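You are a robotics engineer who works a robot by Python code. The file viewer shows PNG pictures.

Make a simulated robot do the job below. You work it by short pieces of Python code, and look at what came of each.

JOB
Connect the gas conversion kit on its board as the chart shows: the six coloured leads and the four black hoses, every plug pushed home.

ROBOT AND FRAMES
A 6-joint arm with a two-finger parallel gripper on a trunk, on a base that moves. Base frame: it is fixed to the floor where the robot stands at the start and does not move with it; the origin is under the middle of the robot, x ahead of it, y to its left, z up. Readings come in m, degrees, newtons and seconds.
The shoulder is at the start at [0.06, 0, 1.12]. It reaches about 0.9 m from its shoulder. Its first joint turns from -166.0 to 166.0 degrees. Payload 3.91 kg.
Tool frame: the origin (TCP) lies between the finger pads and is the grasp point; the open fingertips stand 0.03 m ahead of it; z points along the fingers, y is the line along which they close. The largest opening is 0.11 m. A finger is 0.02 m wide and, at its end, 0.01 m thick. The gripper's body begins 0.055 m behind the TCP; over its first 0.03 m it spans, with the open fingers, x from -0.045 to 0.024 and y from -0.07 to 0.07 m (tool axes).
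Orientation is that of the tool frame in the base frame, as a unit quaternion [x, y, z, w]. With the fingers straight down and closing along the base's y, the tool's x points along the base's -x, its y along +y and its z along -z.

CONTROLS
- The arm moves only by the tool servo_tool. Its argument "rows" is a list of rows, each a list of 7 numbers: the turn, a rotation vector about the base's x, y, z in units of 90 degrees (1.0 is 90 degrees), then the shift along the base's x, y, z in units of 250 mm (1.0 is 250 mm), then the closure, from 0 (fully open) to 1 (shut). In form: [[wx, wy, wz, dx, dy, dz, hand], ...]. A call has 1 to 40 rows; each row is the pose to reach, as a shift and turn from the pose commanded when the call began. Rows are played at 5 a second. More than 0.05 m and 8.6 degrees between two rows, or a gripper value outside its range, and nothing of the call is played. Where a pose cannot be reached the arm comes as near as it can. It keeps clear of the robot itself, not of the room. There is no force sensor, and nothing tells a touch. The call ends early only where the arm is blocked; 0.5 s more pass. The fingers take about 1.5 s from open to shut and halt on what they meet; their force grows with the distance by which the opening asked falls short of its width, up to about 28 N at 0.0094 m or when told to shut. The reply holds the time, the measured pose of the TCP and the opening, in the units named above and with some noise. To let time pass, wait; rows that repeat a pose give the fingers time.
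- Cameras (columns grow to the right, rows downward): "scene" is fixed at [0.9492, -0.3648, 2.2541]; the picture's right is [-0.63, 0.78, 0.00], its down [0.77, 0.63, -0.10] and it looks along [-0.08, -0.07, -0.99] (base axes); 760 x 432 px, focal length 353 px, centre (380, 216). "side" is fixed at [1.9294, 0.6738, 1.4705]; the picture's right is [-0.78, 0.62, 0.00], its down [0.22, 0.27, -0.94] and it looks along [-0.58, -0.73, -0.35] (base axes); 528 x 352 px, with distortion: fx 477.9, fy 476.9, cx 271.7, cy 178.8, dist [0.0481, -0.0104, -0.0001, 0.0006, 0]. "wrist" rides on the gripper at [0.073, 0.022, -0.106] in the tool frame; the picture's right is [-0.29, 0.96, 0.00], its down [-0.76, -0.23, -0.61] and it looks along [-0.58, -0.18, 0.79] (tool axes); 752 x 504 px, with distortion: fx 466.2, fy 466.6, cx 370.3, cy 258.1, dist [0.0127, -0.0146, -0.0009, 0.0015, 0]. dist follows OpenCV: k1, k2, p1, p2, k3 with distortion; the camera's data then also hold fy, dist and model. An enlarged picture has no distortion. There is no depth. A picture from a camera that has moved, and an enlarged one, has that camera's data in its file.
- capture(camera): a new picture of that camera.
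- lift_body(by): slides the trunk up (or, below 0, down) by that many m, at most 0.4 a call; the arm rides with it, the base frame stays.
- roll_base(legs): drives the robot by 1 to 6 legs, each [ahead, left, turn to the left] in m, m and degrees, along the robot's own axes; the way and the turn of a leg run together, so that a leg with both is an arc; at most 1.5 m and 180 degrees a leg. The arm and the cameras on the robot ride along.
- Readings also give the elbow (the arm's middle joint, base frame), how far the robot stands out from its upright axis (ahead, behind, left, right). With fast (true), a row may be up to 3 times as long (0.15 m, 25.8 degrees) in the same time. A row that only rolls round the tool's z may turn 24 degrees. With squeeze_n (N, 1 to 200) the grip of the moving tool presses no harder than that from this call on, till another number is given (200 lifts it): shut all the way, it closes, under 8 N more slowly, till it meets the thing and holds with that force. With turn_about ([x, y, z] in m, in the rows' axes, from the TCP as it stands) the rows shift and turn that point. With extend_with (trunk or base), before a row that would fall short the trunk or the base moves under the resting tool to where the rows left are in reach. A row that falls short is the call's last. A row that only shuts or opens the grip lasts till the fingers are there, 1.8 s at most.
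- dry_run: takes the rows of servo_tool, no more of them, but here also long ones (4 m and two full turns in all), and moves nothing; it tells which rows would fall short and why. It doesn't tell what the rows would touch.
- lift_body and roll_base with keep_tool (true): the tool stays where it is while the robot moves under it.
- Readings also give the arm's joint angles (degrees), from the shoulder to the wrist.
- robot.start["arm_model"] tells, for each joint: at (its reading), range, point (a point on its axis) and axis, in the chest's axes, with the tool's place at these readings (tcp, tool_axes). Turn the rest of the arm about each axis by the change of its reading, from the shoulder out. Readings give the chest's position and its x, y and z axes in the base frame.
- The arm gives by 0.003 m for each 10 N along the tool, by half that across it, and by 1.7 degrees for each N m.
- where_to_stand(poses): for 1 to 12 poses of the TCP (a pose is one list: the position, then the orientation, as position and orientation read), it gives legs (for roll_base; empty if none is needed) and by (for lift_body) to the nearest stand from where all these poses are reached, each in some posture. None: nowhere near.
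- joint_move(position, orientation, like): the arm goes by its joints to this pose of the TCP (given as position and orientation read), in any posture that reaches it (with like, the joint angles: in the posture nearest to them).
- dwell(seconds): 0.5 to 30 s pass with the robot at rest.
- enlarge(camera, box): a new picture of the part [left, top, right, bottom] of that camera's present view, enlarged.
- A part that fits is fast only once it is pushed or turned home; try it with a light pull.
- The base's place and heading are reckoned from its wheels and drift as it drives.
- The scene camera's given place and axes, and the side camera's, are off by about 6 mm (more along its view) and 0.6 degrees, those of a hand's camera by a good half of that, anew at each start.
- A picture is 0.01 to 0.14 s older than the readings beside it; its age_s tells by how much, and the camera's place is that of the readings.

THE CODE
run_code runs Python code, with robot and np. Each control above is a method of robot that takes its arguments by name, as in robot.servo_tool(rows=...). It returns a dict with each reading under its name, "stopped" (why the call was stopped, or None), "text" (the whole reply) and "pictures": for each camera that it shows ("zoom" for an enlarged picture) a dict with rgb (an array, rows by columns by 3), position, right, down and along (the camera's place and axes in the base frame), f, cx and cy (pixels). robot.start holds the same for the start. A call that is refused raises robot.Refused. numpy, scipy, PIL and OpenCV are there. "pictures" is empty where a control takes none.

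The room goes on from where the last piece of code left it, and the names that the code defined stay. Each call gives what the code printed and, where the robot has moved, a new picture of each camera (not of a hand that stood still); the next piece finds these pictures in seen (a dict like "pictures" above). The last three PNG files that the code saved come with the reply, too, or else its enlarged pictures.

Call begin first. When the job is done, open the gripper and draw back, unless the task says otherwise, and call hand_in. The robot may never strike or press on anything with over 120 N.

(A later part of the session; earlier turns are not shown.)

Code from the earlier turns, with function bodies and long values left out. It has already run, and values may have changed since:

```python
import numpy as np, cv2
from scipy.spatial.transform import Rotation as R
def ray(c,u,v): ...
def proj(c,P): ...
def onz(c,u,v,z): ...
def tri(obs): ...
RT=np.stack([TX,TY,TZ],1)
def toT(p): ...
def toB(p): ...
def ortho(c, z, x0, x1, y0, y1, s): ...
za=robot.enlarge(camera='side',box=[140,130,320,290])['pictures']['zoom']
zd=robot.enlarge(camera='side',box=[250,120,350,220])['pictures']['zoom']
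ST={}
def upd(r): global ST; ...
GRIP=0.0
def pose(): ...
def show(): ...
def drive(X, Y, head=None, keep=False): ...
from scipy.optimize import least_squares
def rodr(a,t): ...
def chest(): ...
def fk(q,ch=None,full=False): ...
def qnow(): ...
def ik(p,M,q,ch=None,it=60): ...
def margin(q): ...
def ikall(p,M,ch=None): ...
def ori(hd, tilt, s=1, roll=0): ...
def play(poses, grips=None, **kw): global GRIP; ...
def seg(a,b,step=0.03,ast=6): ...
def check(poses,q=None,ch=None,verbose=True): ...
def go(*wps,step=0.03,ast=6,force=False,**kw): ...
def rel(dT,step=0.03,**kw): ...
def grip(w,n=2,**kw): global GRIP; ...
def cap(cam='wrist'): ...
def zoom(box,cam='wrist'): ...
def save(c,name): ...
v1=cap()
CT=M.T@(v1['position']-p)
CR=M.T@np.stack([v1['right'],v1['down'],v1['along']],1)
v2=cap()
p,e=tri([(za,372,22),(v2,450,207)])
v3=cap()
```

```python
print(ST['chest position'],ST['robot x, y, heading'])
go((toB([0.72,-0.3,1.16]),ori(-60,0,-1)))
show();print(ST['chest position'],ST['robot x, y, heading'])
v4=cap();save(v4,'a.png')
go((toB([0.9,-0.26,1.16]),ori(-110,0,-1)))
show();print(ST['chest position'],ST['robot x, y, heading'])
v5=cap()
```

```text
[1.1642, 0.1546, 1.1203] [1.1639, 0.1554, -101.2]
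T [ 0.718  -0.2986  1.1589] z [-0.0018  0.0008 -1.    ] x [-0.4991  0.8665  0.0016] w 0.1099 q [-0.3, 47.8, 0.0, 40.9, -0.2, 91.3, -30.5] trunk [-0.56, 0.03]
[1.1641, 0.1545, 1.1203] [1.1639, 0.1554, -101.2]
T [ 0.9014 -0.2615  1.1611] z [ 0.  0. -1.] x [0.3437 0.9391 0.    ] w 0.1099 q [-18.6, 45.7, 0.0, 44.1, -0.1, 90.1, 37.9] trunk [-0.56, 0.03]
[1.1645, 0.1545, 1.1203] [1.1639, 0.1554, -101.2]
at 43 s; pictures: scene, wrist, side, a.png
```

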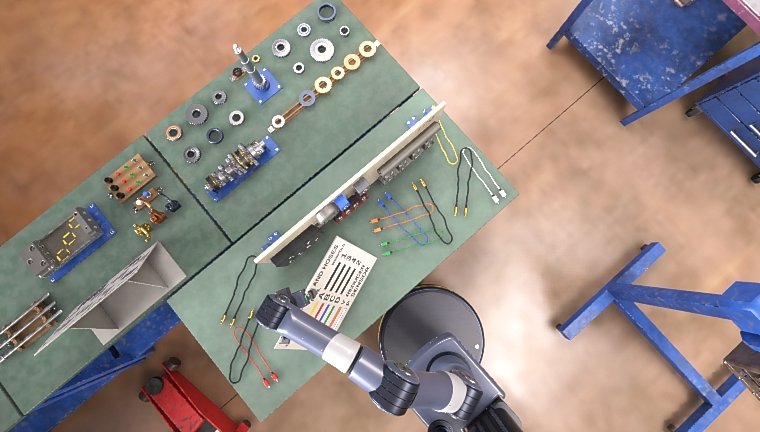

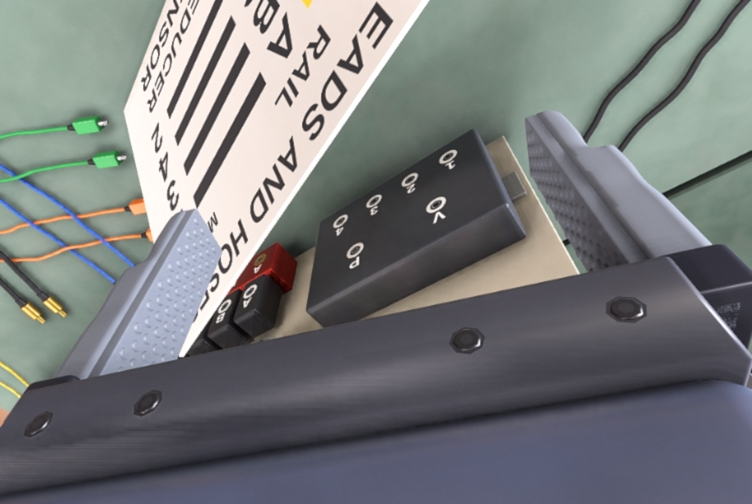

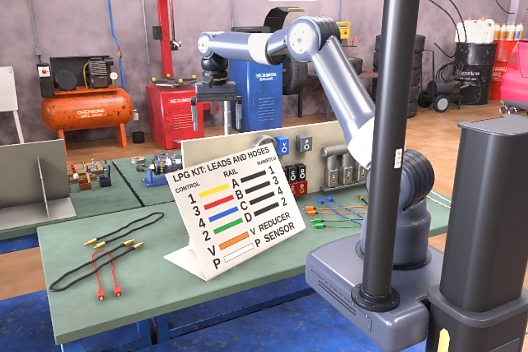

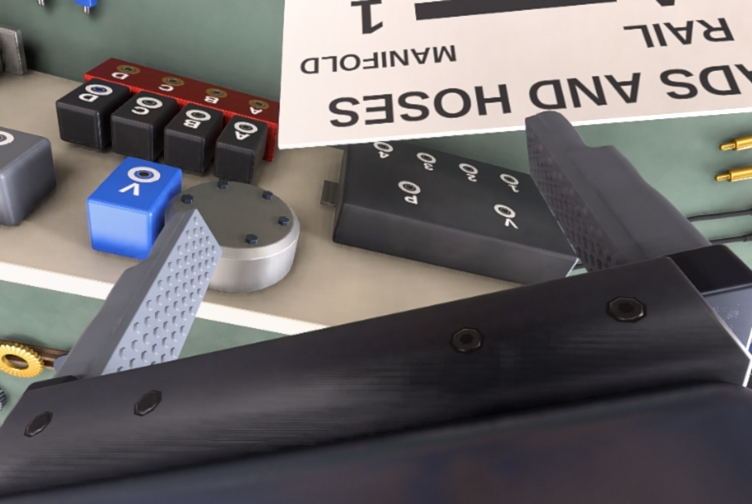

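```python
for i in range(2):
    upd(robot.dwell(seconds=0.5));show()
print(toT(v5['position']),toT(cap()['position']))
for n,obs in dict(c4=[(v3,380,166),(v4,383,146),(v5,340,221)],c3=[(v3,425,156),(v4,426,158),(v5,374,201)],c2=[(v3,470,146),(v4,468,169),(v5,410,179)],c1=[(v4,510,180),(v5,448,157)],cP=[(v3,407,197),(v4,409,188),(v5,355,250)],cV=[(v3,511,174),(v4,505,211),(v5,436,204)],TR=[(v3,228,244),(v4,279,148)],BR=[(v5,124,109),(za,431,219)]).items():
    p,e=tri(obs);print(n,toT(p),e)
TRz=toT(tri([(v3,228,244),(v4,279,148)])[0])[2]
print(toT(onz(v5,430,0,TRz)),toT(onz(v3,610,0,TRz)),toT(onz(v4,752,112,TRz)))
z=zoom([300,40,426,124],'wrist');save(z,'a.png')
z=zoom([20,230,200,380],'scene');save(z,'b.png')
```

```text
T [ 0.9015 -0.2615  1.1611] z [ 0.  0. -1.] x [0.3437 0.9391 0.    ] w 0.1099 q [-18.6, 45.7, 0.0, 44.1, -0.1, 90.1, 37.9] trunk [-0.56, 0.03]
T [ 0.9015 -0.2615  1.1611] z [ 0.  0. -1.] x [0.3437 0.9391 0.    ] w 0.1099 q [-18.6, 45.7, 0.0, 44.1, -0.1, 90.1, 37.9] trunk [-0.56, 0.03]
[ 0.9472 -0.2002  1.2666] [ 0.9472 -0.2003  1.2665]
c4 [ 0.7547 -0.4004  0.845 ] [0.0009, 0.0023, 0.0021]
c3 [ 0.7988 -0.4032  0.8442] [0.0003, 0.0024, 0.0023]
c2 [ 0.8427 -0.4056  0.8431] [0.0008, 0.0023, 0.0027]
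c1 [ 0.8867 -0.4061  0.8464] [0.0023, 0.0023]
cP [ 0.7767 -0.4023  0.9138] [0.0005, 0.0027, 0.0025]
cV [ 0.8646 -0.4057  0.9138] [0.0005, 0.0023, 0.0026]
TR [ 0.6795 -0.3291  1.0449] [0.0018, 0.0018]
BR [ 0.6285 -0.1824  0.7748] [0.0001, 0.0001]
[ 0.9462 -0.2418  1.0449] [ 0.8903 -0.2604  1.0449] [ 0.8971 -0.2619  1.0449]
at 44 s; pictures: scene, wrist, side, a.png, b.png
```

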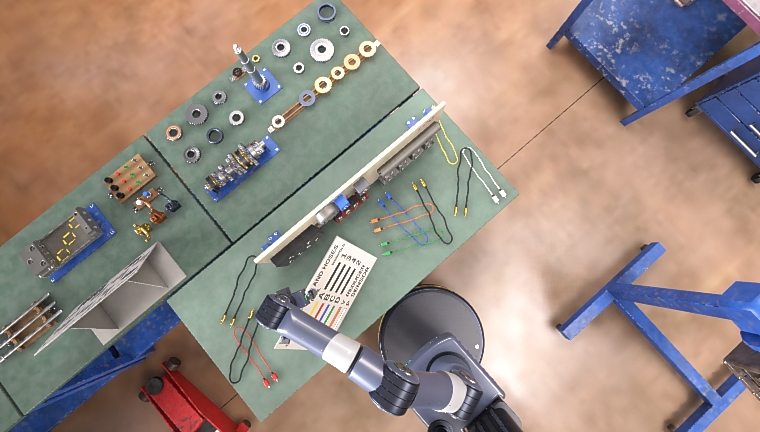

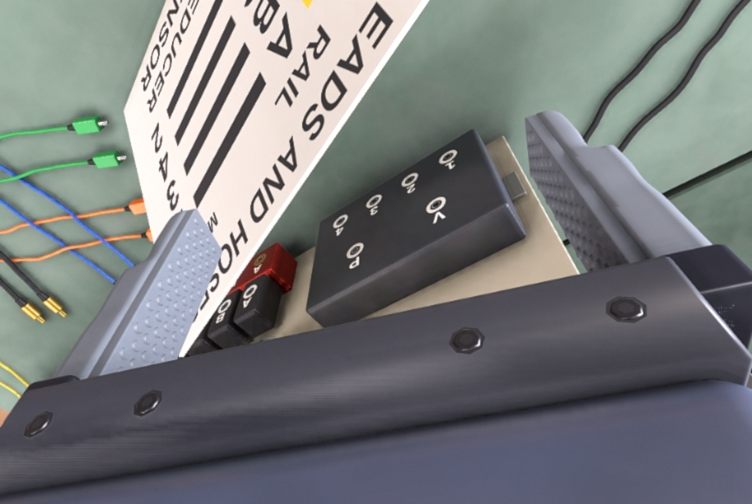

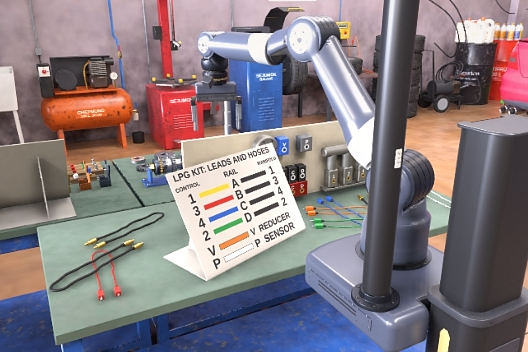

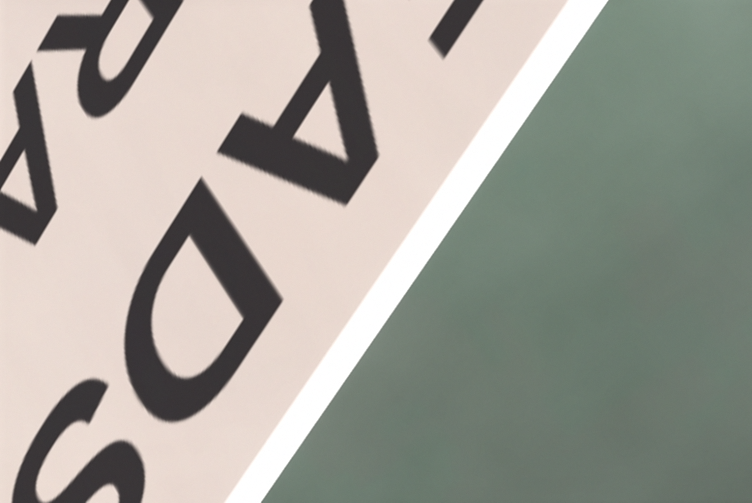

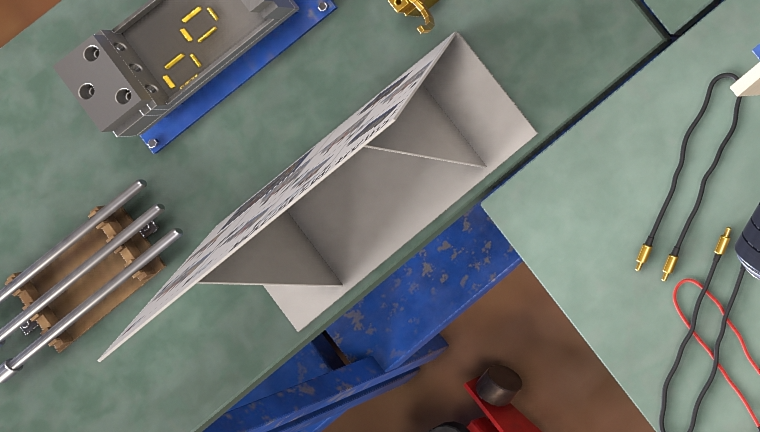

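```python
z=zoom([160,20,310,140],'side');save(z,'a.png')
go((toB([0.85,-0.12,1.2]),ori(-180,0,-1)))
z2=zoom([180,10,360,150],'side');save(z2,'b.png')
p,M=pose()
im=z2['rgb'].copy()
for pt in [(0,0,0),(0,0,0.03),(0,0,-0.055),(0,0,-0.085),(0,0,-0.135),(0,0,-0.205),tuple(CT)]:
    u,v=proj(z2,p+M@np.array(pt))[0];cv2.circle(im,(int(u),int(v)),2,(255,0,0),-1)
save(im,'b.png')
show()
```

```text
T [ 0.8509 -0.1179  1.1997] z [-0.002  -0.0002 -1.    ] x [ 1.      0.0009 -0.002 ] w 0.1099 q [-17.9, 19.8, 0.0, 76.7, -0.1, 83.5, 107.0] trunk [-0.56, 0.03]
at 47 s; pictures: scene, wrist, side, a.png, b.png
```

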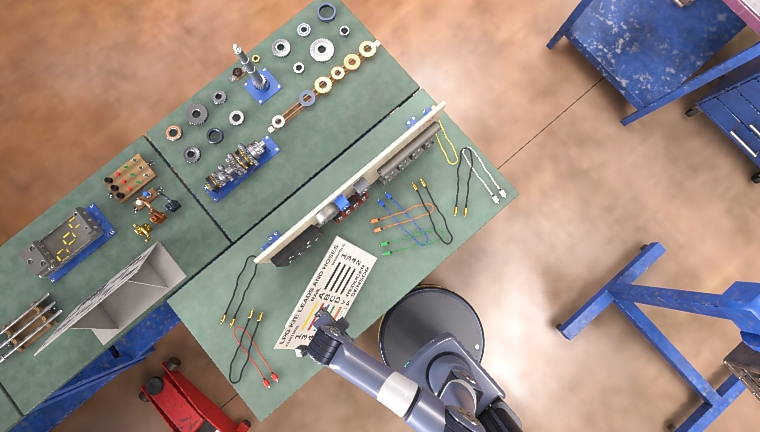

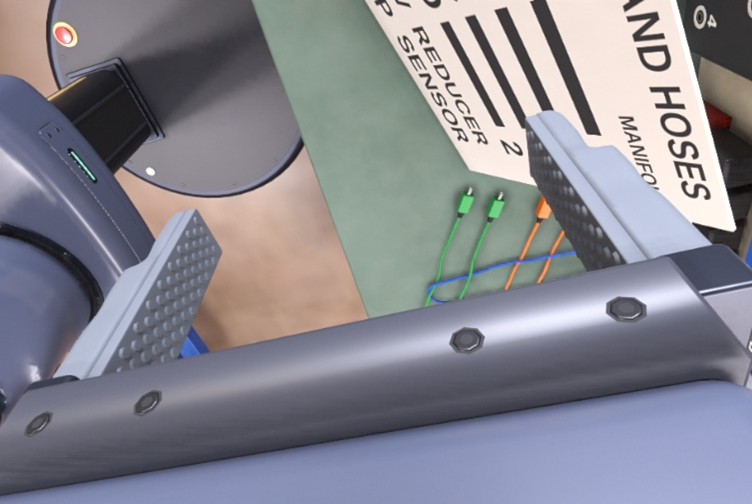

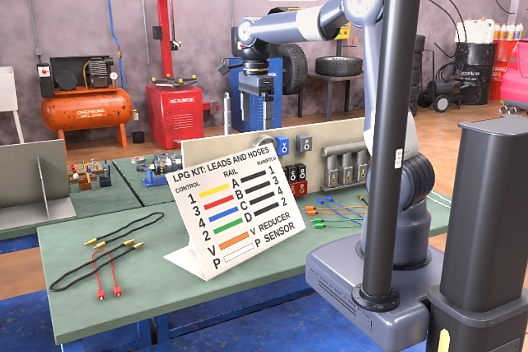

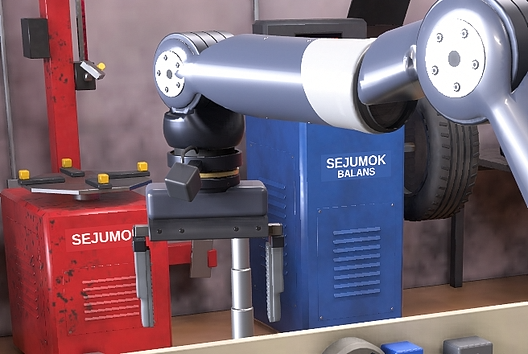

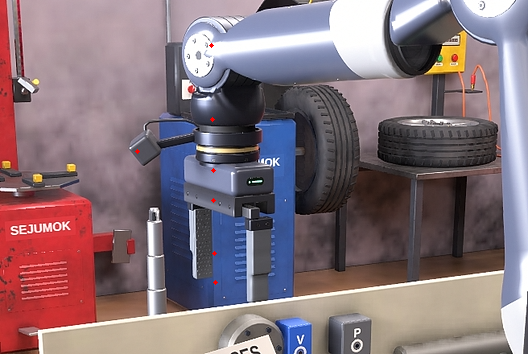

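```python
def box_sdf(P,lo,hi):
    c=(np.array(lo)+hi)/2;h=(np.array(hi)-lo)/2;d=np.abs(P-c)-h
    return np.linalg.norm(np.maximum(d,0),axis=1)+np.minimum(d.max(1),0)
ZT=0.77
BOX=dict(table=([0,-1.3,0.73],[1.4,0,ZT]),board=([0.075,-0.465,ZT],[0.945,-0.445,1.047]),control=([0.725,-0.45,0.815],[0.92,-0.403,0.955]),rail=([0.488,-0.45,0.79],[0.652,-0.398,0.91]),top=([0.47,-0.45,0.955],[0.69,-0.398,1.02]),manif=([0.12,-0.45,0.79],[0.41,-0.392,0.98]),foot=([0.09,-0.56,ZT],[0.19,-0.45,0.785]),foot2=([0.85,-0.56,ZT],[0.95,-0.45,0.785]))
CHART=dict(o=np.array([0.6285,-0.1824,ZT]),a=18.1)
def chart_sdf(P):
    a=np.radians(CHART['a']);e1=np.array([np.cos(a),np.sin(a),0]);n=np.array([-np.sin(a),np.cos(a),0])
    up=-n*0.5+np.array([0,0,0.866]);nn=np.cross(e1,up)
    Q=P-CHART['o']
    d1=box_sdf(np.c_[Q@e1,Q@up,Q@nn],[0,0,-0.003],[0.425,0.315,0.003])
    d2=box_sdf(np.c_[Q@e1,Q@n,Q[:,2]],[0,-0.195,0],[0.425,0,0.004])
    return np.minimum(d1,d2)
def hand_spheres(w):
    S=[]
    for sy in(-1,1):
        for z in np.arange(-0.05,0.026,0.0075):
            for x in(-0.005,0.005): S.append((x,sy*(w/2+0.005),z,0.005 if z>0 else 0.008))
    for y in np.arange(-0.06,0.061,0.015):
        for x in(-0.035,-0.01,0.014):
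            for z in(-0.065,-0.08,-0.1): S.append((x,y,z,0.011))
    S+=[(0,0,-0.13,0.04),(0,0,-0.16,0.042),(0,0,-0.205,0.055),(0.073,0.022,-0.112,0.025),(0.055,0.016,-0.135,0.012)]
    return np.array(S)
def clearance(p,M,q=None,w=None,ch=None,skip=()):
    S=hand_spheres(ST['width'] if w is None else w);P=p+S[:,:3]@M.T;r=S[:,3];lab=['finger']*44+['body']*(len(S)-49)+['flange','flange','wrist','cam','cam']
    if q is not None:
        _,_,pts,_=fk(q,ch,True)
        for a,b,r0,r1,nm in((pts[4],pts[3],0.04,0.055,'fore'),(pts[3],pts[2],0.05,0.07,'elbow'),(pts[2],pts[1],0.07,0.07,'upper')):
            t=np.linspace(0,1,8);P=np.r_[P,a+np.outer(t,b-a)];r=np.r_[r,r0+(r1-r0)*t];lab+=[nm]*8
    P=toT(P);out={}
    for k,(lo,hi) in BOX.items():
        if k in skip: continue
        d=box_sdf(P,lo,hi)-r;i=d.argmin();out[k]=(round(float(d[i]),4),lab[i])
    if CHART and 'chart' not in skip:
        d=chart_sdf(P)-r;i=d.argmin();out['chart']=(round(float(d[i]),4),lab[i])
    k=min(out,key=lambda k:out[k][0]);return out[k][0],k,out[k][1]
CMD=None
def cmdpose():
    p,M=pose()
    if CMD is not None and np.linalg.norm(CMD[0]-p)<0.012 and np.linalg.norm(R.from_matrix(M@CMD[1].T).as_rotvec())<0.06: return CMD
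    return p,M
def play(poses,grips=None,**kw):
    global GRIP,CMD
    p0,M0=cmdpose();i=0;r=None
    while i<len(poses):
        ch=poses[i:i+40];rows=[]
        for k,(p,M) in enumerate(ch):
            g=GRIP if grips is None else grips[i+k]
            rv=R.from_matrix(M@M0.T).as_rotvec()
            rows.append([float(x) for x in (*(rv/(np.pi/2)),*((p-p0)/0.25),g)])
        r=upd(robot.servo_tool(rows=rows,**kw));GRIP=rows[-1][6]
        if r.get('stopped'): CMD=None;return r
        p0,M0=ch[-1];CMD=(p0,M0);i+=40
    return r
def check(poses,q=None,ch=None,verbose=True,minc=0.01,skip=(),w=None):
    q=qnow() if q is None else q;mm=1e9;jump=0;em=0;cl=(1,)
    for p,M in poses:
        q2,e=ik(p,M,q,ch);jump=max(jump,np.abs(q2-q).max());q=q2;mm=min(mm,margin(q));em=max(em,e)
        cl=min(cl,clearance(p,M,q,w,ch,skip))
    ok=mm>0.5 and em<1e-3 and jump<40 and cl[0]>=minc
    if verbose and not ok: print('PATH BAD margin %.1f err %.4f jump %.1f'%(mm,em,jump),q,cl)
    return ok,q
def go(*wps,step=0.03,ast=6,force=False,minc=0.01,skip=(),**kw):
    cur=cmdpose();poses=[]
    for p,M in wps:
        nx=(cur[0] if p is None else np.array(p,float),cur[1] if M is None else M);poses+=seg(cur,nx,step,ast);cur=nx
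    ok,q=check(poses,minc=minc,skip=skip)
    if not ok and not force: raise RuntimeError('path bad')
    r=play(poses,**kw);p,M=pose()
    e=np.linalg.norm(p-cur[0]);ea=np.degrees(np.linalg.norm(R.from_matrix(M@cur[1].T).as_rotvec()))
    if e>0.003 or ea>1.5: print('off by',e,ea)
    return r
def rel(dT,step=0.03,**kw):
    p,M=cmdpose();return go((p+RT@np.array(dT,float),M),step=step,**kw)
def jpath(qs,ch=None):
    out=[];q=qnow()
    for q1 in qs:
        n=1
        while True:
            ps=[fk(q+(q1-q)*k/n,ch) for k in range(n+1)]
            if np.abs(q1-q).max()/n<12 and all(np.linalg.norm(a[0]-b[0])<0.035 and np.linalg.norm(R.from_matrix(a[1]@b[1].T).as_rotvec())<0.125 for a,b in zip(ps,ps[1:])):break
            n=int(n*1.2)+1
        out+=ps[1:];q=np.array(q1)
    return out
SOCK=dict(hD=(0.5093,-0.397,0.818),hC=(0.5493,-0.398,0.818),hB=(0.5893,-0.399,0.818),hA=(0.6293,-0.4,0.818),eD=(0.5093,-0.397,0.876),eC=(0.5493,-0.398,0.876),eB=(0.5893,-0.399,0.876),eA=(0.6293,-0.4,0.876),P=(0.4936,-0.396,0.982),V=(0.587,-0.399,0.982),m1=(0.3698,-0.39,0.832),c4=(0.7547,-0.402,0.845),c3=(0.7988,-0.403,0.845),c2=(0.8427,-0.404,0.845),c1=(0.8867,-0.406,0.845),cP=(0.7767,-0.4023,0.9138),cV=(0.8646,-0.4057,0.9138))
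SOCK={k:np.array(v) for k,v in SOCK.items()}
def rectify(c,PT,half=0.016,s=10000):
    g=np.arange(-half,half,1/s);G=np.stack(np.meshgrid(g,g),-1).reshape(-1,2)
    P=toB(np.c_[PT[0]-G[:,0],np.full(len(G),PT[1]),PT[2]-G[:,1]])
    uv=proj(c,P).reshape(len(g),len(g),2).astype(np.float32)
    return cv2.remap(c['rgb'],uv[...,0],uv[...,1],cv2.INTER_LINEAR)
def zoom_at(c,PB,half=63,cam='wrist'):
    u,v=proj(c,PB)[0];H,W=c['rgb'].shape[:2];hv=half*H/W
    u=np.clip(u,half,W-half);v=np.clip(v,hv,H-hv)
    return zoom([u-half,v-hv,u+half,v+hv],cam)
go((toB([0.52,-0.15,1.2]),ori(-90,10,-1)),(toB([0.5,-0.27,0.98]),ori(-80,35,-1)))
show();c=cap()
ims=[]
for k in('hD','hB','eC','eA'):
    z=zoom_at(c,toB(SOCK[k]));ims.append(rectify(z,SOCK[k]))
save(np.hstack(ims),'a.png')
```

```text
T [ 0.4983 -0.2713  0.9811] z [ 0.1017 -0.5678 -0.8168] x [-0.1439  0.8041 -0.5769] w 0.1099 q [28.3, 50.0, 0.0, 77.6, 44.3, 31.5, -73.4] trunk [-0.56, 0.03]
at 53 s; pictures: scene, wrist, side, a.png
```

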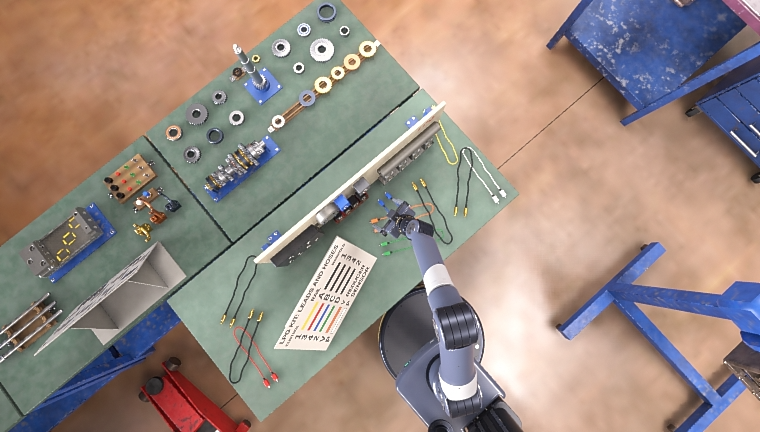

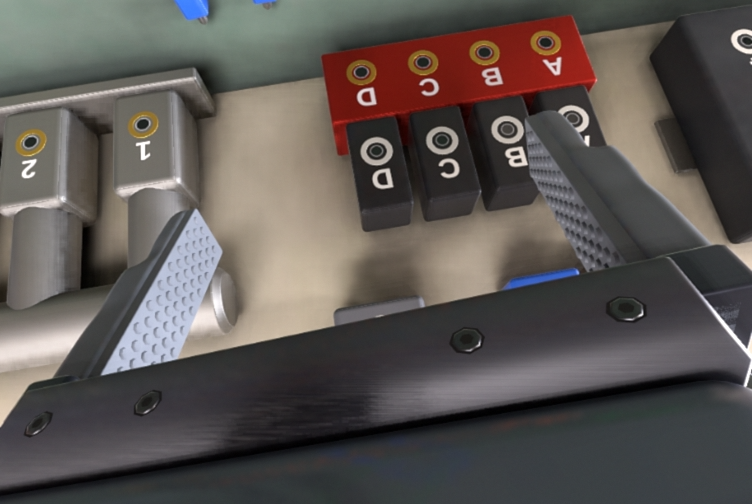

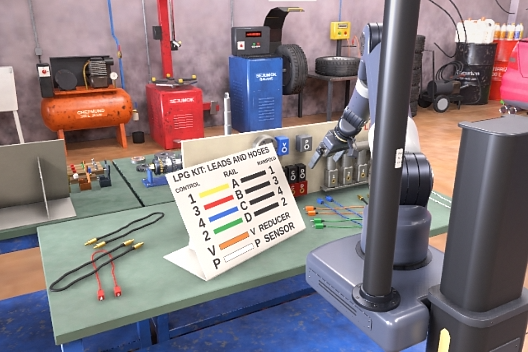

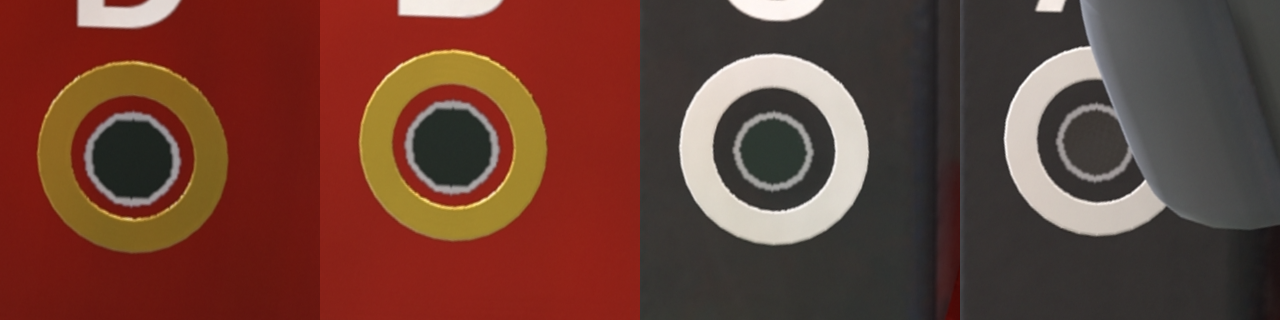

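```python
from scipy.ndimage import map_coordinates,gaussian_filter
RO,RI=0.0095,0.00625
def fit_ring(z,PT,half=0.02,s=10000):
    im=rectify(z,PT,half,s);f=np.stack([gaussian_filter(im[...,k].astype(float),1.2) for k in range(3)],-1)
    gy,gx=np.gradient(f,axis=(0,1));g=np.sqrt((gx**2+gy**2).sum(-1));g=np.minimum(g,12).astype(np.float32)
    n=105;yy,xx=np.mgrid[-n:n+1,-n:n+1];rr=np.hypot(xx,yy)
    k=(np.exp(-(rr-RO*s)**2/12)+np.exp(-(rr-RI*s)**2/12)-1.2*np.exp(-(rr-(RO+RI)*s/2)**2/30)).astype(np.float32)
    res=cv2.matchTemplate(g,k,cv2.TM_CCORR);iy,ix=np.unravel_index(res.argmax(),res.shape);c=np.array([ix+n,iy+n],float)
    gm=np.sqrt((gx**2+gy**2).sum(-1));th=np.linspace(0,2*np.pi,120,endpoint=False);sc=1.
    for it,wd in enumerate((8,4,3)):
        pts=[];R0=[]
        for r0 in(RO*s,RI*s):
            rs=r0*sc+np.arange(-wd,wd+.1,0.25)
            X=c[0]+np.outer(np.cos(th),rs);Y=c[1]+np.outer(np.sin(th),rs)
            v=map_coordinates(gm,[Y,X],order=1);j=v.argmax(1);ok=(j>0)&(j<len(rs)-1)&(v.max(1)>2.5)
            w=np.maximum(v-0.6*v.max(1,keepdims=True),0);rb=(w*rs).sum(1)/np.maximum(w.sum(1),1e-9)
            pts+=list(np.c_[c[0]+np.cos(th)*rb,c[1]+np.sin(th)*rb][ok]);R0+=[r0]*ok.sum()
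        pts=np.array(pts);R0=np.array(R0)
        if len(pts)<30: return None
        o=least_squares(lambda x:np.linalg.norm(pts-x[:2],axis=1)-R0*x[2],[*c,sc],loss='cauchy',f_scale=0.7)
        c=o.x[:2];sc=o.x[2]
    inl=(np.abs(o.fun)<1.5).sum()/240
    P=np.array([PT[0]-(c[0]/s-half),PT[1],PT[2]-(c[1]/s-half)])
    im=im.copy()
    for r0 in(RO,RI): cv2.circle(im,(int(c[0]*16),int(c[1]*16)),int(r0*s*sc*16),(0,255,255),1,cv2.LINE_AA,4)
    return dict(P=P,sc=sc,inl=inl,im=im,uv=proj(z,toB(P))[0],cam={k:v for k,v in z.items() if k!='rgb'})
def visible(c,PB,w=None,mg=14):
    u,v=proj(c,PB)[0]
    if (np.array(PB)-c['position'])@c['along']<0.03 or not(mg<u<752-mg and mg<v<504): return False
    if v>388-u*(388-245)/720-mg: return False
    w=ST['width'] if w is None else w
    m=np.zeros((504,752),np.uint8);cR=np.stack([c['right'],c['down'],c['along']],1);M=cR@CR.T;p=c['position']-M@CT
    for sy in(-1,1):
        pts=np.array([(x,sy*(w/2+y),z) for x in(-0.01,0.01) for y,z in((0,0.03),(0.01,0.03),(0.016,-0.045),(0,-0.045))])
        cv2.fillConvexPoly(m,cv2.convexHull(proj(c,p+pts@M.T).astype(np.int32)),1)
    return not m[max(0,int(v)-mg):int(v)+mg,max(0,int(u)-mg):int(u)+mg].any()
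OBS=[]
def observe(keys,tag=0,store=True):
    c=cap();ims=[];out={}
    for k in keys:
        if not visible(c,toB(SOCK[k])): continue
        z=zoom_at(c,toB(SOCK[k]));f=fit_ring(z,SOCK[k])
        if f is None: continue
        f['k']=k;f['tag']=tag;ims.append(f.pop('im')[::2,::2])
        print(k,(f['P']-SOCK[k])*1000,'sc %.3f inl %.2f'%(f['sc'],f['inl']),end=' | ')
        if f['inl']>0.55:
            out[k]=f
            if store:OBS.append(f)
    print();return out,ims
KEYS=['hA','hB','hC','hD','eA','eB','eC','eD','P','V','m1']
o,ims=observe(KEYS,1);save(np.hstack(ims),'a.png')
go((toB([0.46,-0.27,0.92]),ori(-65,45,-1)));o,ims=observe(KEYS,2)
go((toB([0.5,-0.27,1.04]),ori(-100,35,-1)));o,ims=observe(KEYS,3)
go((toB([0.47,-0.2,1.0]),ori(-90,50,-1,-50)));o,ims=observe(KEYS,4);save(np.hstack(ims),'b.png')
show()
```

```text
hA [2.5139 0.     2.0568] sc 0.977 inl 0.65 | hB [2.7693 0.     1.5229] sc 0.984 inl 0.61 | hC [2.875 0.    0.943] sc 0.990 inl 0.65 | hD [2.8099 0.     0.3692] sc 0.994 inl 0.63 | eB [2.5667 0.     1.5531] sc 0.987 inl 0.82 | eC [2.6644 0.     1.1262] sc 0.993 inl 0.82 | eD [2.5991 0.     0.689 ] sc 0.998 inl 0.87 | m1 [2.4376 0.     0.214 ] sc 1.000 inl 0.87 | 
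hB [3.3498 0.     1.7055] sc 0.979 inl 0.68 | hC [3.6931 0.     1.3552] sc 0.985 inl 0.72 | hD [3.8713 0.     0.9529] sc 0.989 inl 0.80 | eB [3.0173 0.     1.6023] sc 0.981 inl 0.86 | eC [3.3791 0.     1.3452] sc 0.986 inl 0.88 | eD [3.5771 0.     1.062 ] sc 0.991 inl 0.92 | m1 [3.7226 0.     0.2338] sc 0.990 inl 1.00 | 
eC [1.4228 0.     0.2579] sc 0.998 inl 0.72 | eD [ 1.0304  0.     -0.337 ] sc 1.003 inl 0.73 | P [1.1682 0.     2.9377] sc 1.006 inl 0.98 | m1 [ 0.7281  0.     -0.3871] sc 1.003 inl 0.80 | 
PATH BAD margin -4.6 err 0.0000 jump 105.9 [  24.0417   45.3983  107.3438 -168.5883   38.7356  117.0734] (0.1026, 'top', 'finger')
Traceback (most recent call last):
  File "code19", line 55, in <module>
    go((toB([0.47,-0.2,1.0]),ori(-90,50,-1,-50)));o,ims=observe(KEYS,4);save(np.hstack(ims),'b.png')
    ~~^^^^^^^^^^^^^^^^^^^^^^^^^^^^^^^^^^^^^^^^^^^
  File "code18", line 69, in go
    if not ok and not force: raise RuntimeError('path bad')
                             ^^^^^^^^^^^^^^^^^^^^^^^^^^^^^^
RuntimeError: path bad
at 56 s; pictures: scene, wrist, side, a.png
```

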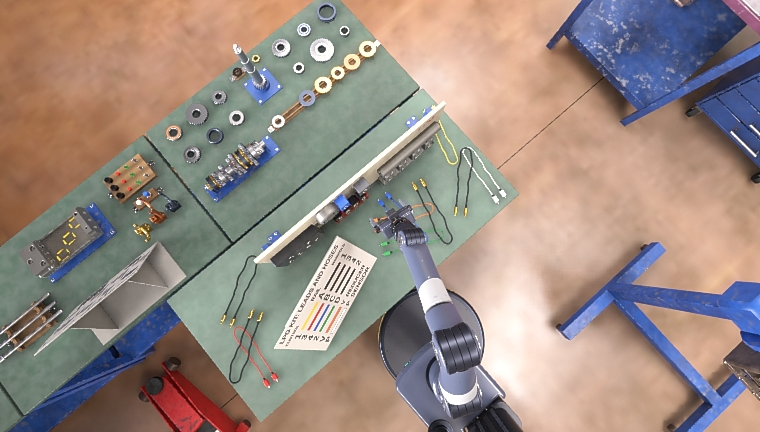

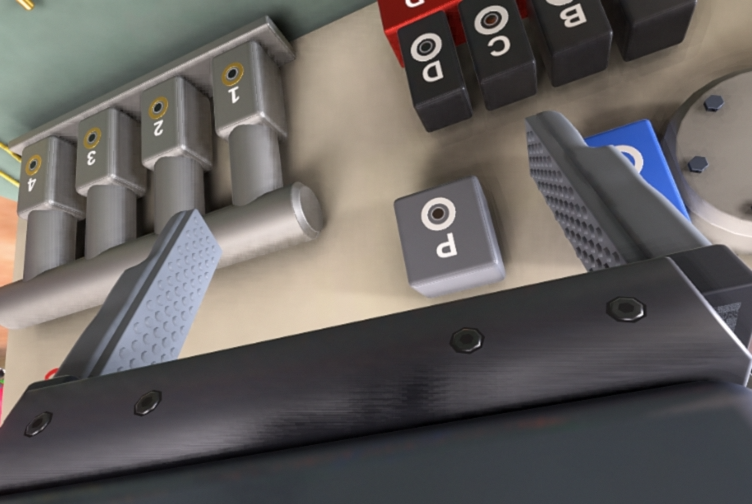

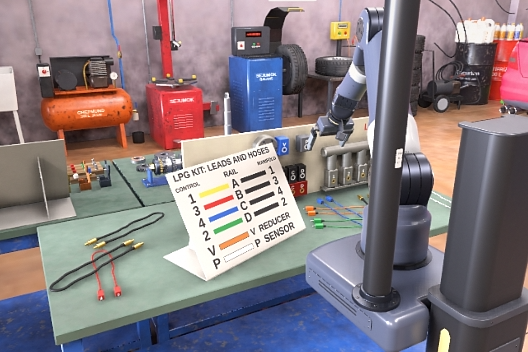

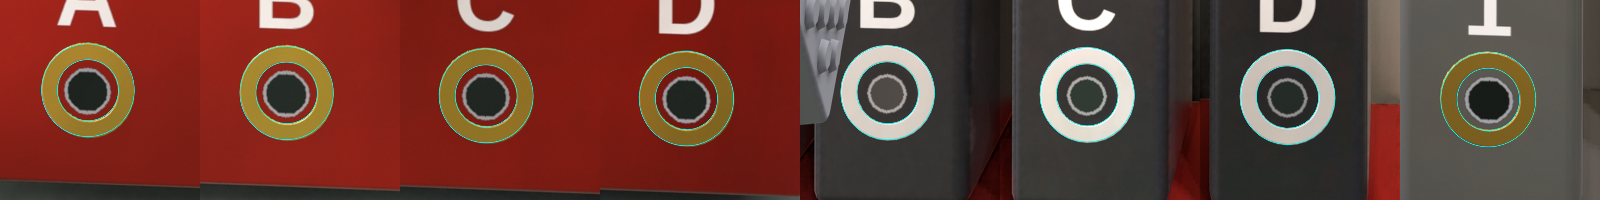

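```python
def sols(p,M,ch=None,mg=3):
    return [q for q in ikall(p,M,ch) if margin(q)>mg]
def jgo(p,M,pick=None,minc=0.02,skip=(),via=()):
    global CMD
    S=sols(p,M)
    if pick is not None: S=[q for q in S if pick(q)]
    if not S: raise RuntimeError('no solution %s'%[q.round(0) for q in ikall(p,M)])
    q0=qnow();S.sort(key=lambda q:np.abs(q-q0).sum()+200*(q[4]*q0[4]<0))
    for q in S:
        qs=list(via)+[q];cl=(1,);qa=q0
        for qb in qs:
            for t in np.linspace(0,1,25)[1:]:
                qq=qa+(qb-qa)*t;cl=min(cl,clearance(*fk(qq),qq,skip=skip))
            qa=qb
        if cl[0]<minc: print('jgo blocked',q.round(0),cl);continue
        if all(qq[4]*q0[4]>0 and abs(qq[4])>8 for qq in qs+[q0]):
            ps=jpath(qs);ps[-1]=(p,M);r=play(ps)
        else:
            for qb in qs:
                pp,MM=(p,M) if qb is q else fk(qb)
                r=upd(robot.joint_move(position=[float(x) for x in pp],orientation=[float(x) for x in R.from_matrix(MM).as_quat()],like=[float(x) for x in np.insert(qb,2,0)]))
            CMD=(np.array(p),M)
        if np.abs(qnow()-q).max()>8: print('posture differs',qnow(),q)
        return r
    raise RuntimeError('jgo blocked')
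for tag,(P,M) in enumerate([([0.47,-0.24,1.0],ori(-90,50,-1,50)),([0.47,-0.26,0.98],ori(-80,65,-1,90)),([0.47,-0.26,0.98],ori(-80,65,-1,-90)),([0.47,-0.28,0.98],ori(-90,70,1)),([0.5,-0.3,0.9],ori(-90,60,1))]):
    print([q.round(0) for q in ikall(toB(P),M)])
```

```text
[array([ 43.,  58.,  76.,  80.,  64., -71.]), array([  43.,   58.,   76., -100.,  -64.,  109.])]
[array([ 44.,  73.,  67.,  98.,  83., -50.]), array([ 44.,  73.,  67., -82., -83., 130.])]
[array([ 29.,  64.,  95., 164.,  70.,  96.]), array([ 29.,  64.,  95., -16., -70., -84.])]
[array([ 33.,  57.,  89., 130.,  44.,  27.]), array([  33.,   57.,   89.,  -50.,  -44., -153.])]
[array([ 28.,  65.,  83., 132.,  34.,  27.]), array([  28.,   65.,   83.,  -48.,  -34., -153.])]
at 56 s; pictures: none, as the robot has not moved
```

```python
jgo(toB([0.47,-0.24,1.0]),ori(-90,50,-1,50));o,ims=observe(KEYS,4);show()
jgo(toB([0.47,-0.26,0.98]),ori(-80,65,-1,90));o,ims=observe(KEYS,5);show()
jgo(toB([0.47,-0.28,1.0]),ori(-90,75,1),pick=lambda q:q[4]>0);o,ims=observe(KEYS,6);show()
save(np.hstack(ims),'a.png')
```

```text
hC [ 5.175   0.     -2.8509] sc 0.993 inl 0.65 | hD [ 5.0132  0.     -3.3473] sc 0.998 inl 0.66 | eC [ 4.9153  0.     -2.3926] sc 0.996 inl 0.88 | eD [ 4.7462  0.     -2.8084] sc 1.001 inl 0.91 | P [4.8264 0.     0.091 ] sc 0.999 inl 1.00 | V [3.7647 0.     2.5581] sc 0.992 inl 0.99 | 
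T [ 0.4702 -0.2405  1.    ] z [ 0.4914 -0.7671 -0.4123] x [ 0.589   0.6415 -0.4915] w 0.1099 q [42.9, 57.9, 0.0, 75.8, 80.4, 64.0, -71.2] trunk [-0.56, 0.03]
hA [8.2498 0.     0.3442] sc 0.980 inl 0.62 | hB [ 8.4707  0.     -0.195 ] sc 0.986 inl 0.63 | hC [ 8.5888  0.     -0.7556] sc 0.990 inl 0.63 | hD [ 8.5657  0.     -1.3194] sc 0.994 inl 0.67 | eA [8.0406 0.     0.3156] sc 0.992 inl 0.60 | eB [ 8.1516  0.     -0.1161] sc 0.987 inl 0.87 | eC [ 8.2467  0.     -0.5585] sc 0.993 inl 0.91 | P [8.185  0.     1.5118] sc 0.995 inl 1.00 | V [6.939  0.     4.0883] sc 0.989 inl 0.94 | 
T [ 0.4687 -0.2595  0.9807] z [ 0.5721 -0.8202 -0.0011] x [0.8202 0.5721 0.0017] w 0.1099 q [43.5, 72.8, 0.0, 67.1, 98.3, 83.1, -50.3] trunk [-0.56, 0.03]
hB [-1.0109  0.     -8.2596] sc 1.040 inl 0.11 | hC [-1.0791  0.     -9.0892] sc 1.047 inl 0.10 | hD [8.413  0.     3.6632] sc 0.981 inl 0.12 | eC [ 9.5197  0.     -1.6635] sc 1.015 inl 0.19 | eD [ 9.6497  0.     -2.5928] sc 1.022 inl 0.18 | P [9.5016 0.     0.9746] sc 1.011 inl 0.18 | V [10.2656  0.      6.4321] sc 0.986 inl 0.81 | 
T [ 0.468  -0.2798  0.9991] z [ 0.0009 -0.9661 -0.2582] x [-0.0039 -0.2582  0.9661] w 0.1099 q [33.7, 56.1, 0.0, 89.6, 133.1, 48.5, 25.4] trunk [-0.56, 0.03]
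at 66 s; pictures: scene, wrist, side, a.png
```

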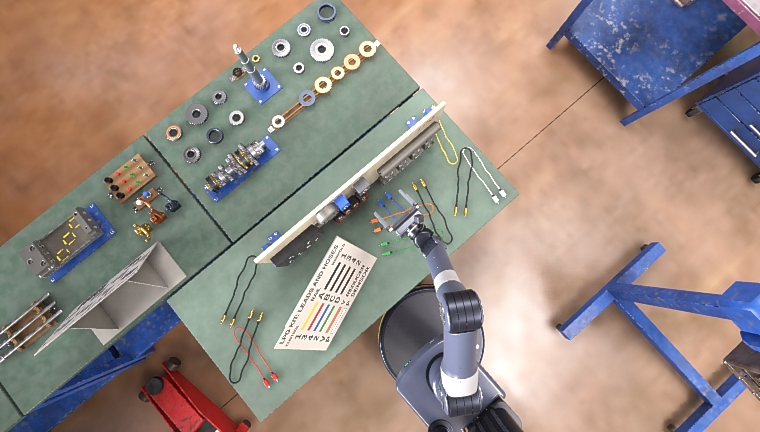

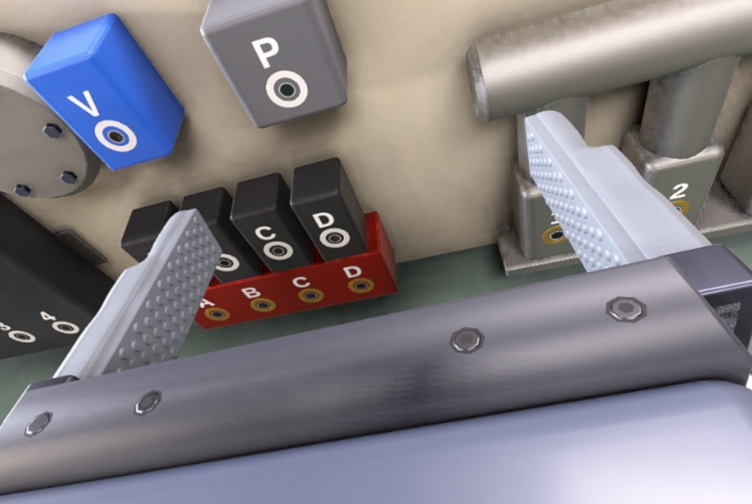

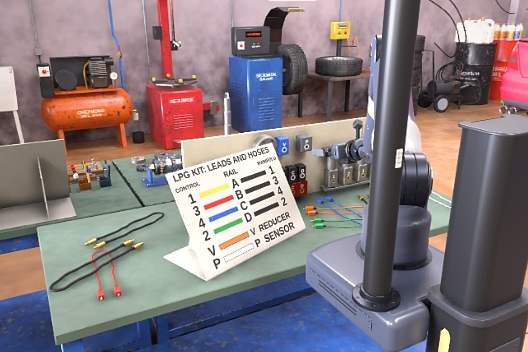

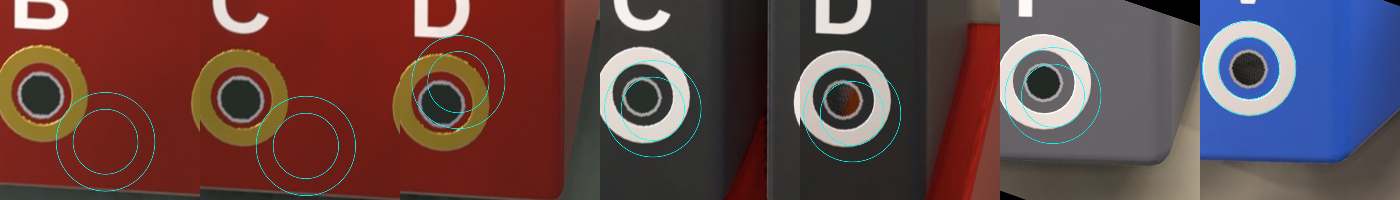

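```python
CAL=np.zeros(7)
def fix(c,cal=None):
    cal=CAL if cal is None else cal
    raw=c.get('raw') or {k:c[k] for k in('position','right','down','along','f')}
    Rm=np.stack([raw['right'],raw['down'],raw['along']],1);U,_,Vt=np.linalg.svd(Rm);Rm=U@Vt
    R2=Rm@R.from_rotvec(cal[3:6]).as_matrix();d=dict(c);d['raw']=raw
    d.update(position=raw['position']+Rm@cal[:3],right=R2[:,0],down=R2[:,1],along=R2[:,2])
    if 'dist' not in c or c.get('dist') is None: d['f']=raw['f']*(1+cal[6])
    return d
def cap(cam='wrist'):
    c=robot.capture(camera=cam)['pictures'][cam];return fix(c) if cam=='wrist' else c
def zoom(box,cam='wrist'):
    c=robot.enlarge(camera=cam,box=[int(round(b)) for b in box])['pictures']['zoom'];return fix(c) if cam=='wrist' else c
def ba(obs,usef=False):
    ks=sorted({o['k'] for o in obs})
    def res(x):
        cal=x[:7].copy()
        if not usef: cal[6]=0
        out=[]
        for o in obs:
            c=fix(o['cam'],cal);P=toB(x[7+3*ks.index(o['k']):][:3])
            d=(P-c['position']);X=np.array([d@c['right'],d@c['down'],d@c['along']])
            out+=[(X[0]-(o['uv'][0]-c['cx'])/c['f']*X[2])*1000,(X[1]-(o['uv'][1]-c['cy'])/c['f']*X[2])*1000]
        return np.r_[out,x[:3]*20,x[3:7]*10]
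    o=least_squares(res,np.r_[CAL,np.concatenate([SOCK[k] for k in ks])],loss='soft_l1',f_scale=0.3,x_scale=0.001)
    r=o.fun[:-7].reshape(-1,2)
    print('cal mm',o.x[:3]*1000,'deg',np.degrees(o.x[3:6]),'f',o.x[6],'rms',np.sqrt((r**2).mean()))
    tags=np.array([q['tag'] for q in obs])
    for t in np.unique(tags): print('  tag',t,r[tags==t].mean(0),r[tags==t].std(0))
    return o.x[:7],{k:o.x[7+3*i:][:3] for i,k in enumerate(ks)}
CAL,Sx=ba(OBS)
for k,v in Sx.items():print(k,v);SOCK[k]=v
o,ims=observe(KEYS,6)
```

```text
cal mm [ 2.9549  0.5276 -6.4347] deg [-0.1478  0.2225  0.516 ] f -4.2326040268605977e-16 rms 0.3291717469309643
  tag 1 [ 0.1012 -0.0444] [0.182  0.1945]
  tag 2 [-0.1385  0.0512] [0.0651 0.1674]
  tag 3 [-0.1128 -0.2828] [0.0934 0.0761]
  tag 4 [0.9281 0.1407] [0.2451 0.0629]
  tag 5 [-0.1327  0.013 ] [0.1444 0.0962]
  tag 6 [-0.0761  0.0665] [0. 0.]
P [ 0.5    -0.3944  0.988 ]
V [ 0.5926 -0.3958  0.9912]
eA [ 0.6598 -0.4334  0.865 ]
eB [ 0.5973 -0.3964  0.8806]
eC [ 0.5572 -0.3959  0.8796]
eD [ 0.5166 -0.3946  0.8789]
hA [ 0.6385 -0.3984  0.8225]
hB [ 0.5981 -0.3966  0.8219]
hC [ 0.5576 -0.3951  0.8212]
hD [ 0.5172 -0.3938  0.8204]
m1 [ 0.3746 -0.3907  0.8307]
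hB [-0.1651  0.     -2.3894] sc 0.996 inl 0.49 | hC [-0.1766  0.     -2.4074] sc 0.997 inl 0.54 | hD [-0.121   0.     -2.8562] sc 0.998 inl 0.55 | eC [ 0.152   0.     -2.2533] sc 1.000 inl 0.59 | eD [ 0.1631  0.     -2.598 ] sc 1.007 inl 0.60 | P [ 0.6206  0.     -1.0779] sc 1.013 inl 0.91 | V [-0.1374  0.      0.0355] sc 0.987 inl 0.72 | m1 [-1.6114  0.     -5.3877] sc 1.020 inl 0.57 |
at 66 s; pictures: 130_zoom.png, 131_zoom.png, 132_zoom.png
```

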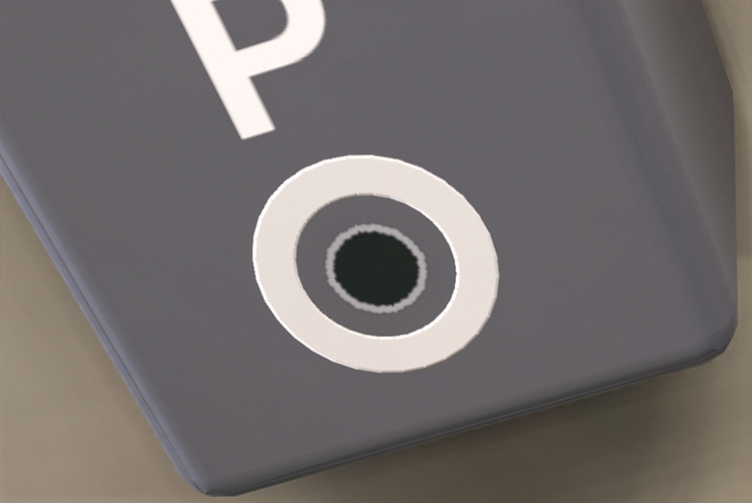

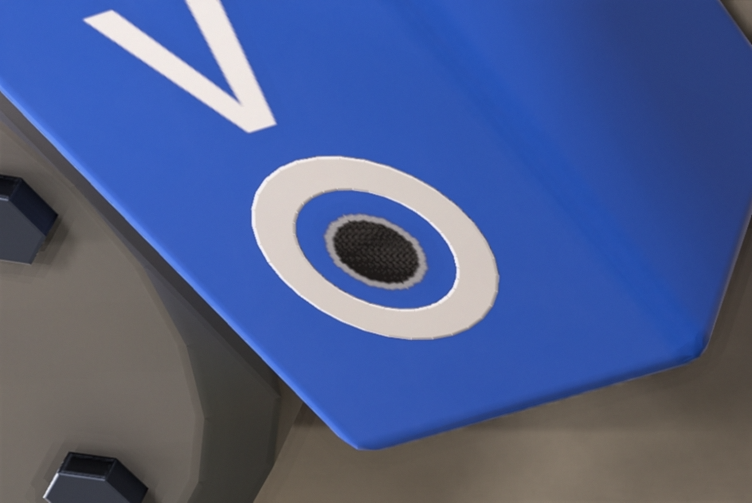

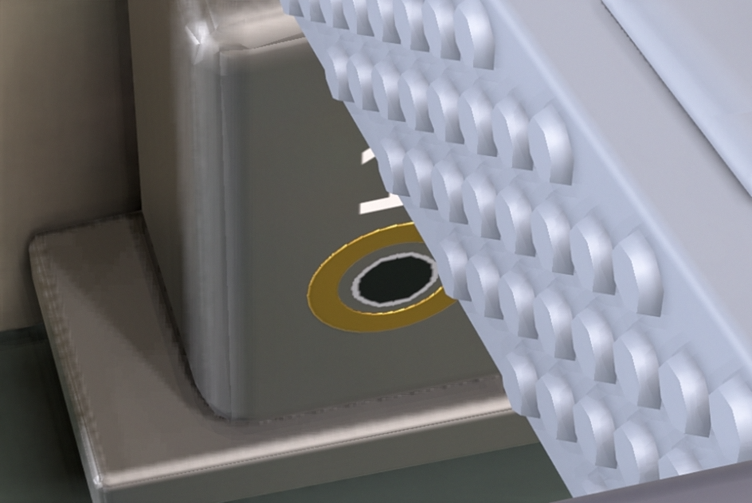

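```python
SOCK['eA']=SOCK['eB']+[0.04,-0.001,0]
def observe(keys,tag=0,store=True,quiet=False,thr=0.45):
    c=cap();ims=[];out={}
    for k in keys:
        if not visible(c,toB(SOCK[k])): continue
        z=zoom_at(c,toB(SOCK[k]));f=fit_ring(z,SOCK[k])
        if f is None: continue
        f['k']=k;f['tag']=tag;f['q']=qnow();ims.append(f.pop('im')[::2,::2])
        if not quiet: print(k,((f['P']-SOCK[k])*1000)[[0,2]].round(1),'%.3f %.2f'%(f['sc'],f['inl']),end=' | ')
        if f['inl']>thr:
            out[k]=f
            if store:OBS.append(f)
    if not quiet: print()
    return out,ims
OBS=[o for o in OBS if o['tag']!=6]
o,ims=observe(KEYS[:-1],6,quiet=True)
views=[([0.52,-0.3,0.92],ori(-90,65,1)),([0.5,-0.33,0.87],ori(-90,48,1)),([0.46,-0.28,0.95],ori(-85,70,1,-45)),([0.47,-0.26,0.98],ori(-80,65,-1,90)),([0.47,-0.24,1.0],ori(-90,50,-1,50)),([0.5,-0.31,0.9],ori(-80,35,-1)),([0.48,-0.15,1.08],ori(-85,35,-1))]
for i,(P,M) in enumerate(views):
    try: jgo(toB(P),M,pick=lambda q:q[4]>0)
    except RuntimeError as e: print(e);continue
    o,ims=observe(KEYS,7+i,quiet=True);print(7+i,list(o),qnow())
CAL,Sx=ba(OBS)
for k,v in Sx.items():print(k,v)
_=ba(OBS,True)
save(np.hstack(ims),'a.png')
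```

```text
7 ['hB', 'hC', 'hD', 'eA', 'eB', 'eC', 'eD', 'm1'] [ 26.2  62.9  87.  139.8  39.6  21. ]
8 ['eD'] [ 25.   68.   71.9 102.9  19.4  58.3]
9 ['hC', 'hD', 'eC', 'eD', 'm1'] [ 31.5  62.9  89.6 151.   51.2 -33.7]
10 ['hA', 'hB', 'hC', 'hD', 'eB', 'eC', 'P', 'V'] [ 43.7  73.   66.5  97.9  83.5 -49.7]
11 ['hC', 'hD', 'eC', 'eD', 'P', 'V'] [ 43.   57.9  75.5  79.9  64.1 -70.9]
12 ['hA', 'hC', 'hD', 'eC', 'eD', 'm1'] [ 26.2  62.8  68.5  47.7  27.6 -76.1]
13 ['hA', 'hB', 'hC', 'hD', 'eA', 'eB', 'eC', 'eD', 'P', 'V', 'm1'] [ 37.7  28.   94.8  40.4  37.5 -71.9]
cal mm [ 2.8446  1.2016 -2.9621] deg [ 0.1787  0.2444 -0.4578] f 1.2478922893524625e-21 rms 0.4858986068005519
  tag 1 [-0.1317  0.1116] [0.0465 0.0933]
  tag 2 [-0.1082  0.9183] [0.073  0.0707]
  tag 3 [ 0.3385 -0.2211] [0.101  0.1787]
  tag 4 [1.3241 0.3431] [0.0939 0.0583]
  tag 5 [-0.4236  0.0985] [0.282  0.1496]
  tag 6 [ 0.5559 -0.0898] [0.1662 0.0494]
  tag 7 [-0.297  -0.0884] [0.1094 0.0827]
  tag 8 [1.1299 0.2588] [0. 0.]
  tag 9 [-0.1143  0.9263] [0.1632 0.1346]
  tag 10 [ 0.0153 -0.0943] [0.0886 0.0943]
  tag 11 [ 0.427  -0.6798] [0.1009 0.1112]
  tag 12 [-0.1813 -0.8351] [0.0588 0.1809]
  tag 13 [ 0.0176 -0.1259] [0.204  0.2647]
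P [ 0.5002 -0.3913  0.9876]
V [ 0.5921 -0.3945  0.9893]
eA [ 0.6346 -0.3959  0.8797]
eB [ 0.595  -0.3951  0.8792]
eC [ 0.5548 -0.3934  0.8798]
eD [ 0.5151 -0.3924  0.8797]
hA [ 0.6347 -0.3961  0.8217]
hB [ 0.595  -0.3954  0.8211]
hC [ 0.5549 -0.3939  0.8215]
hD [ 0.5149 -0.3924  0.8217]
m1 [ 0.3755 -0.3877  0.8354]
cal mm [ 2.7583  1.5786 -4.2577] deg [ 0.255   0.263  -0.4512] f 0.005352147157008902 rms 0.4833112462678804
  tag 1 [-0.1634  0.147 ] [0.0323 0.1063]
  tag 2 [-0.0929  0.9623] [0.0722 0.05  ]
  tag 3 [ 0.3063 -0.2246] [0.118  0.1906]
  tag 4 [1.2996 0.3478] [0.0902 0.0592]
  tag 5 [-0.4248  0.0948] [0.291  0.1566]
  tag 6 [ 0.5006 -0.0413] [0.2476 0.0834]
  tag 7 [-0.3127 -0.1414] [0.155  0.0624]
  tag 8 [1.2923 0.3083] [0. 0.]
  tag 9 [-0.0758  0.8771] [0.1686 0.1344]
  tag 10 [-0.0001 -0.1012] [0.0967 0.1108]
  tag 11 [ 0.4022 -0.675 ] [0.1004 0.1036]
  tag 12 [-0.1793 -0.8093] [0.0603 0.1755]
  tag 13 [ 0.0235 -0.1369] [0.1381 0.2302]
at 80 s; pictures: scene, wrist, side
```

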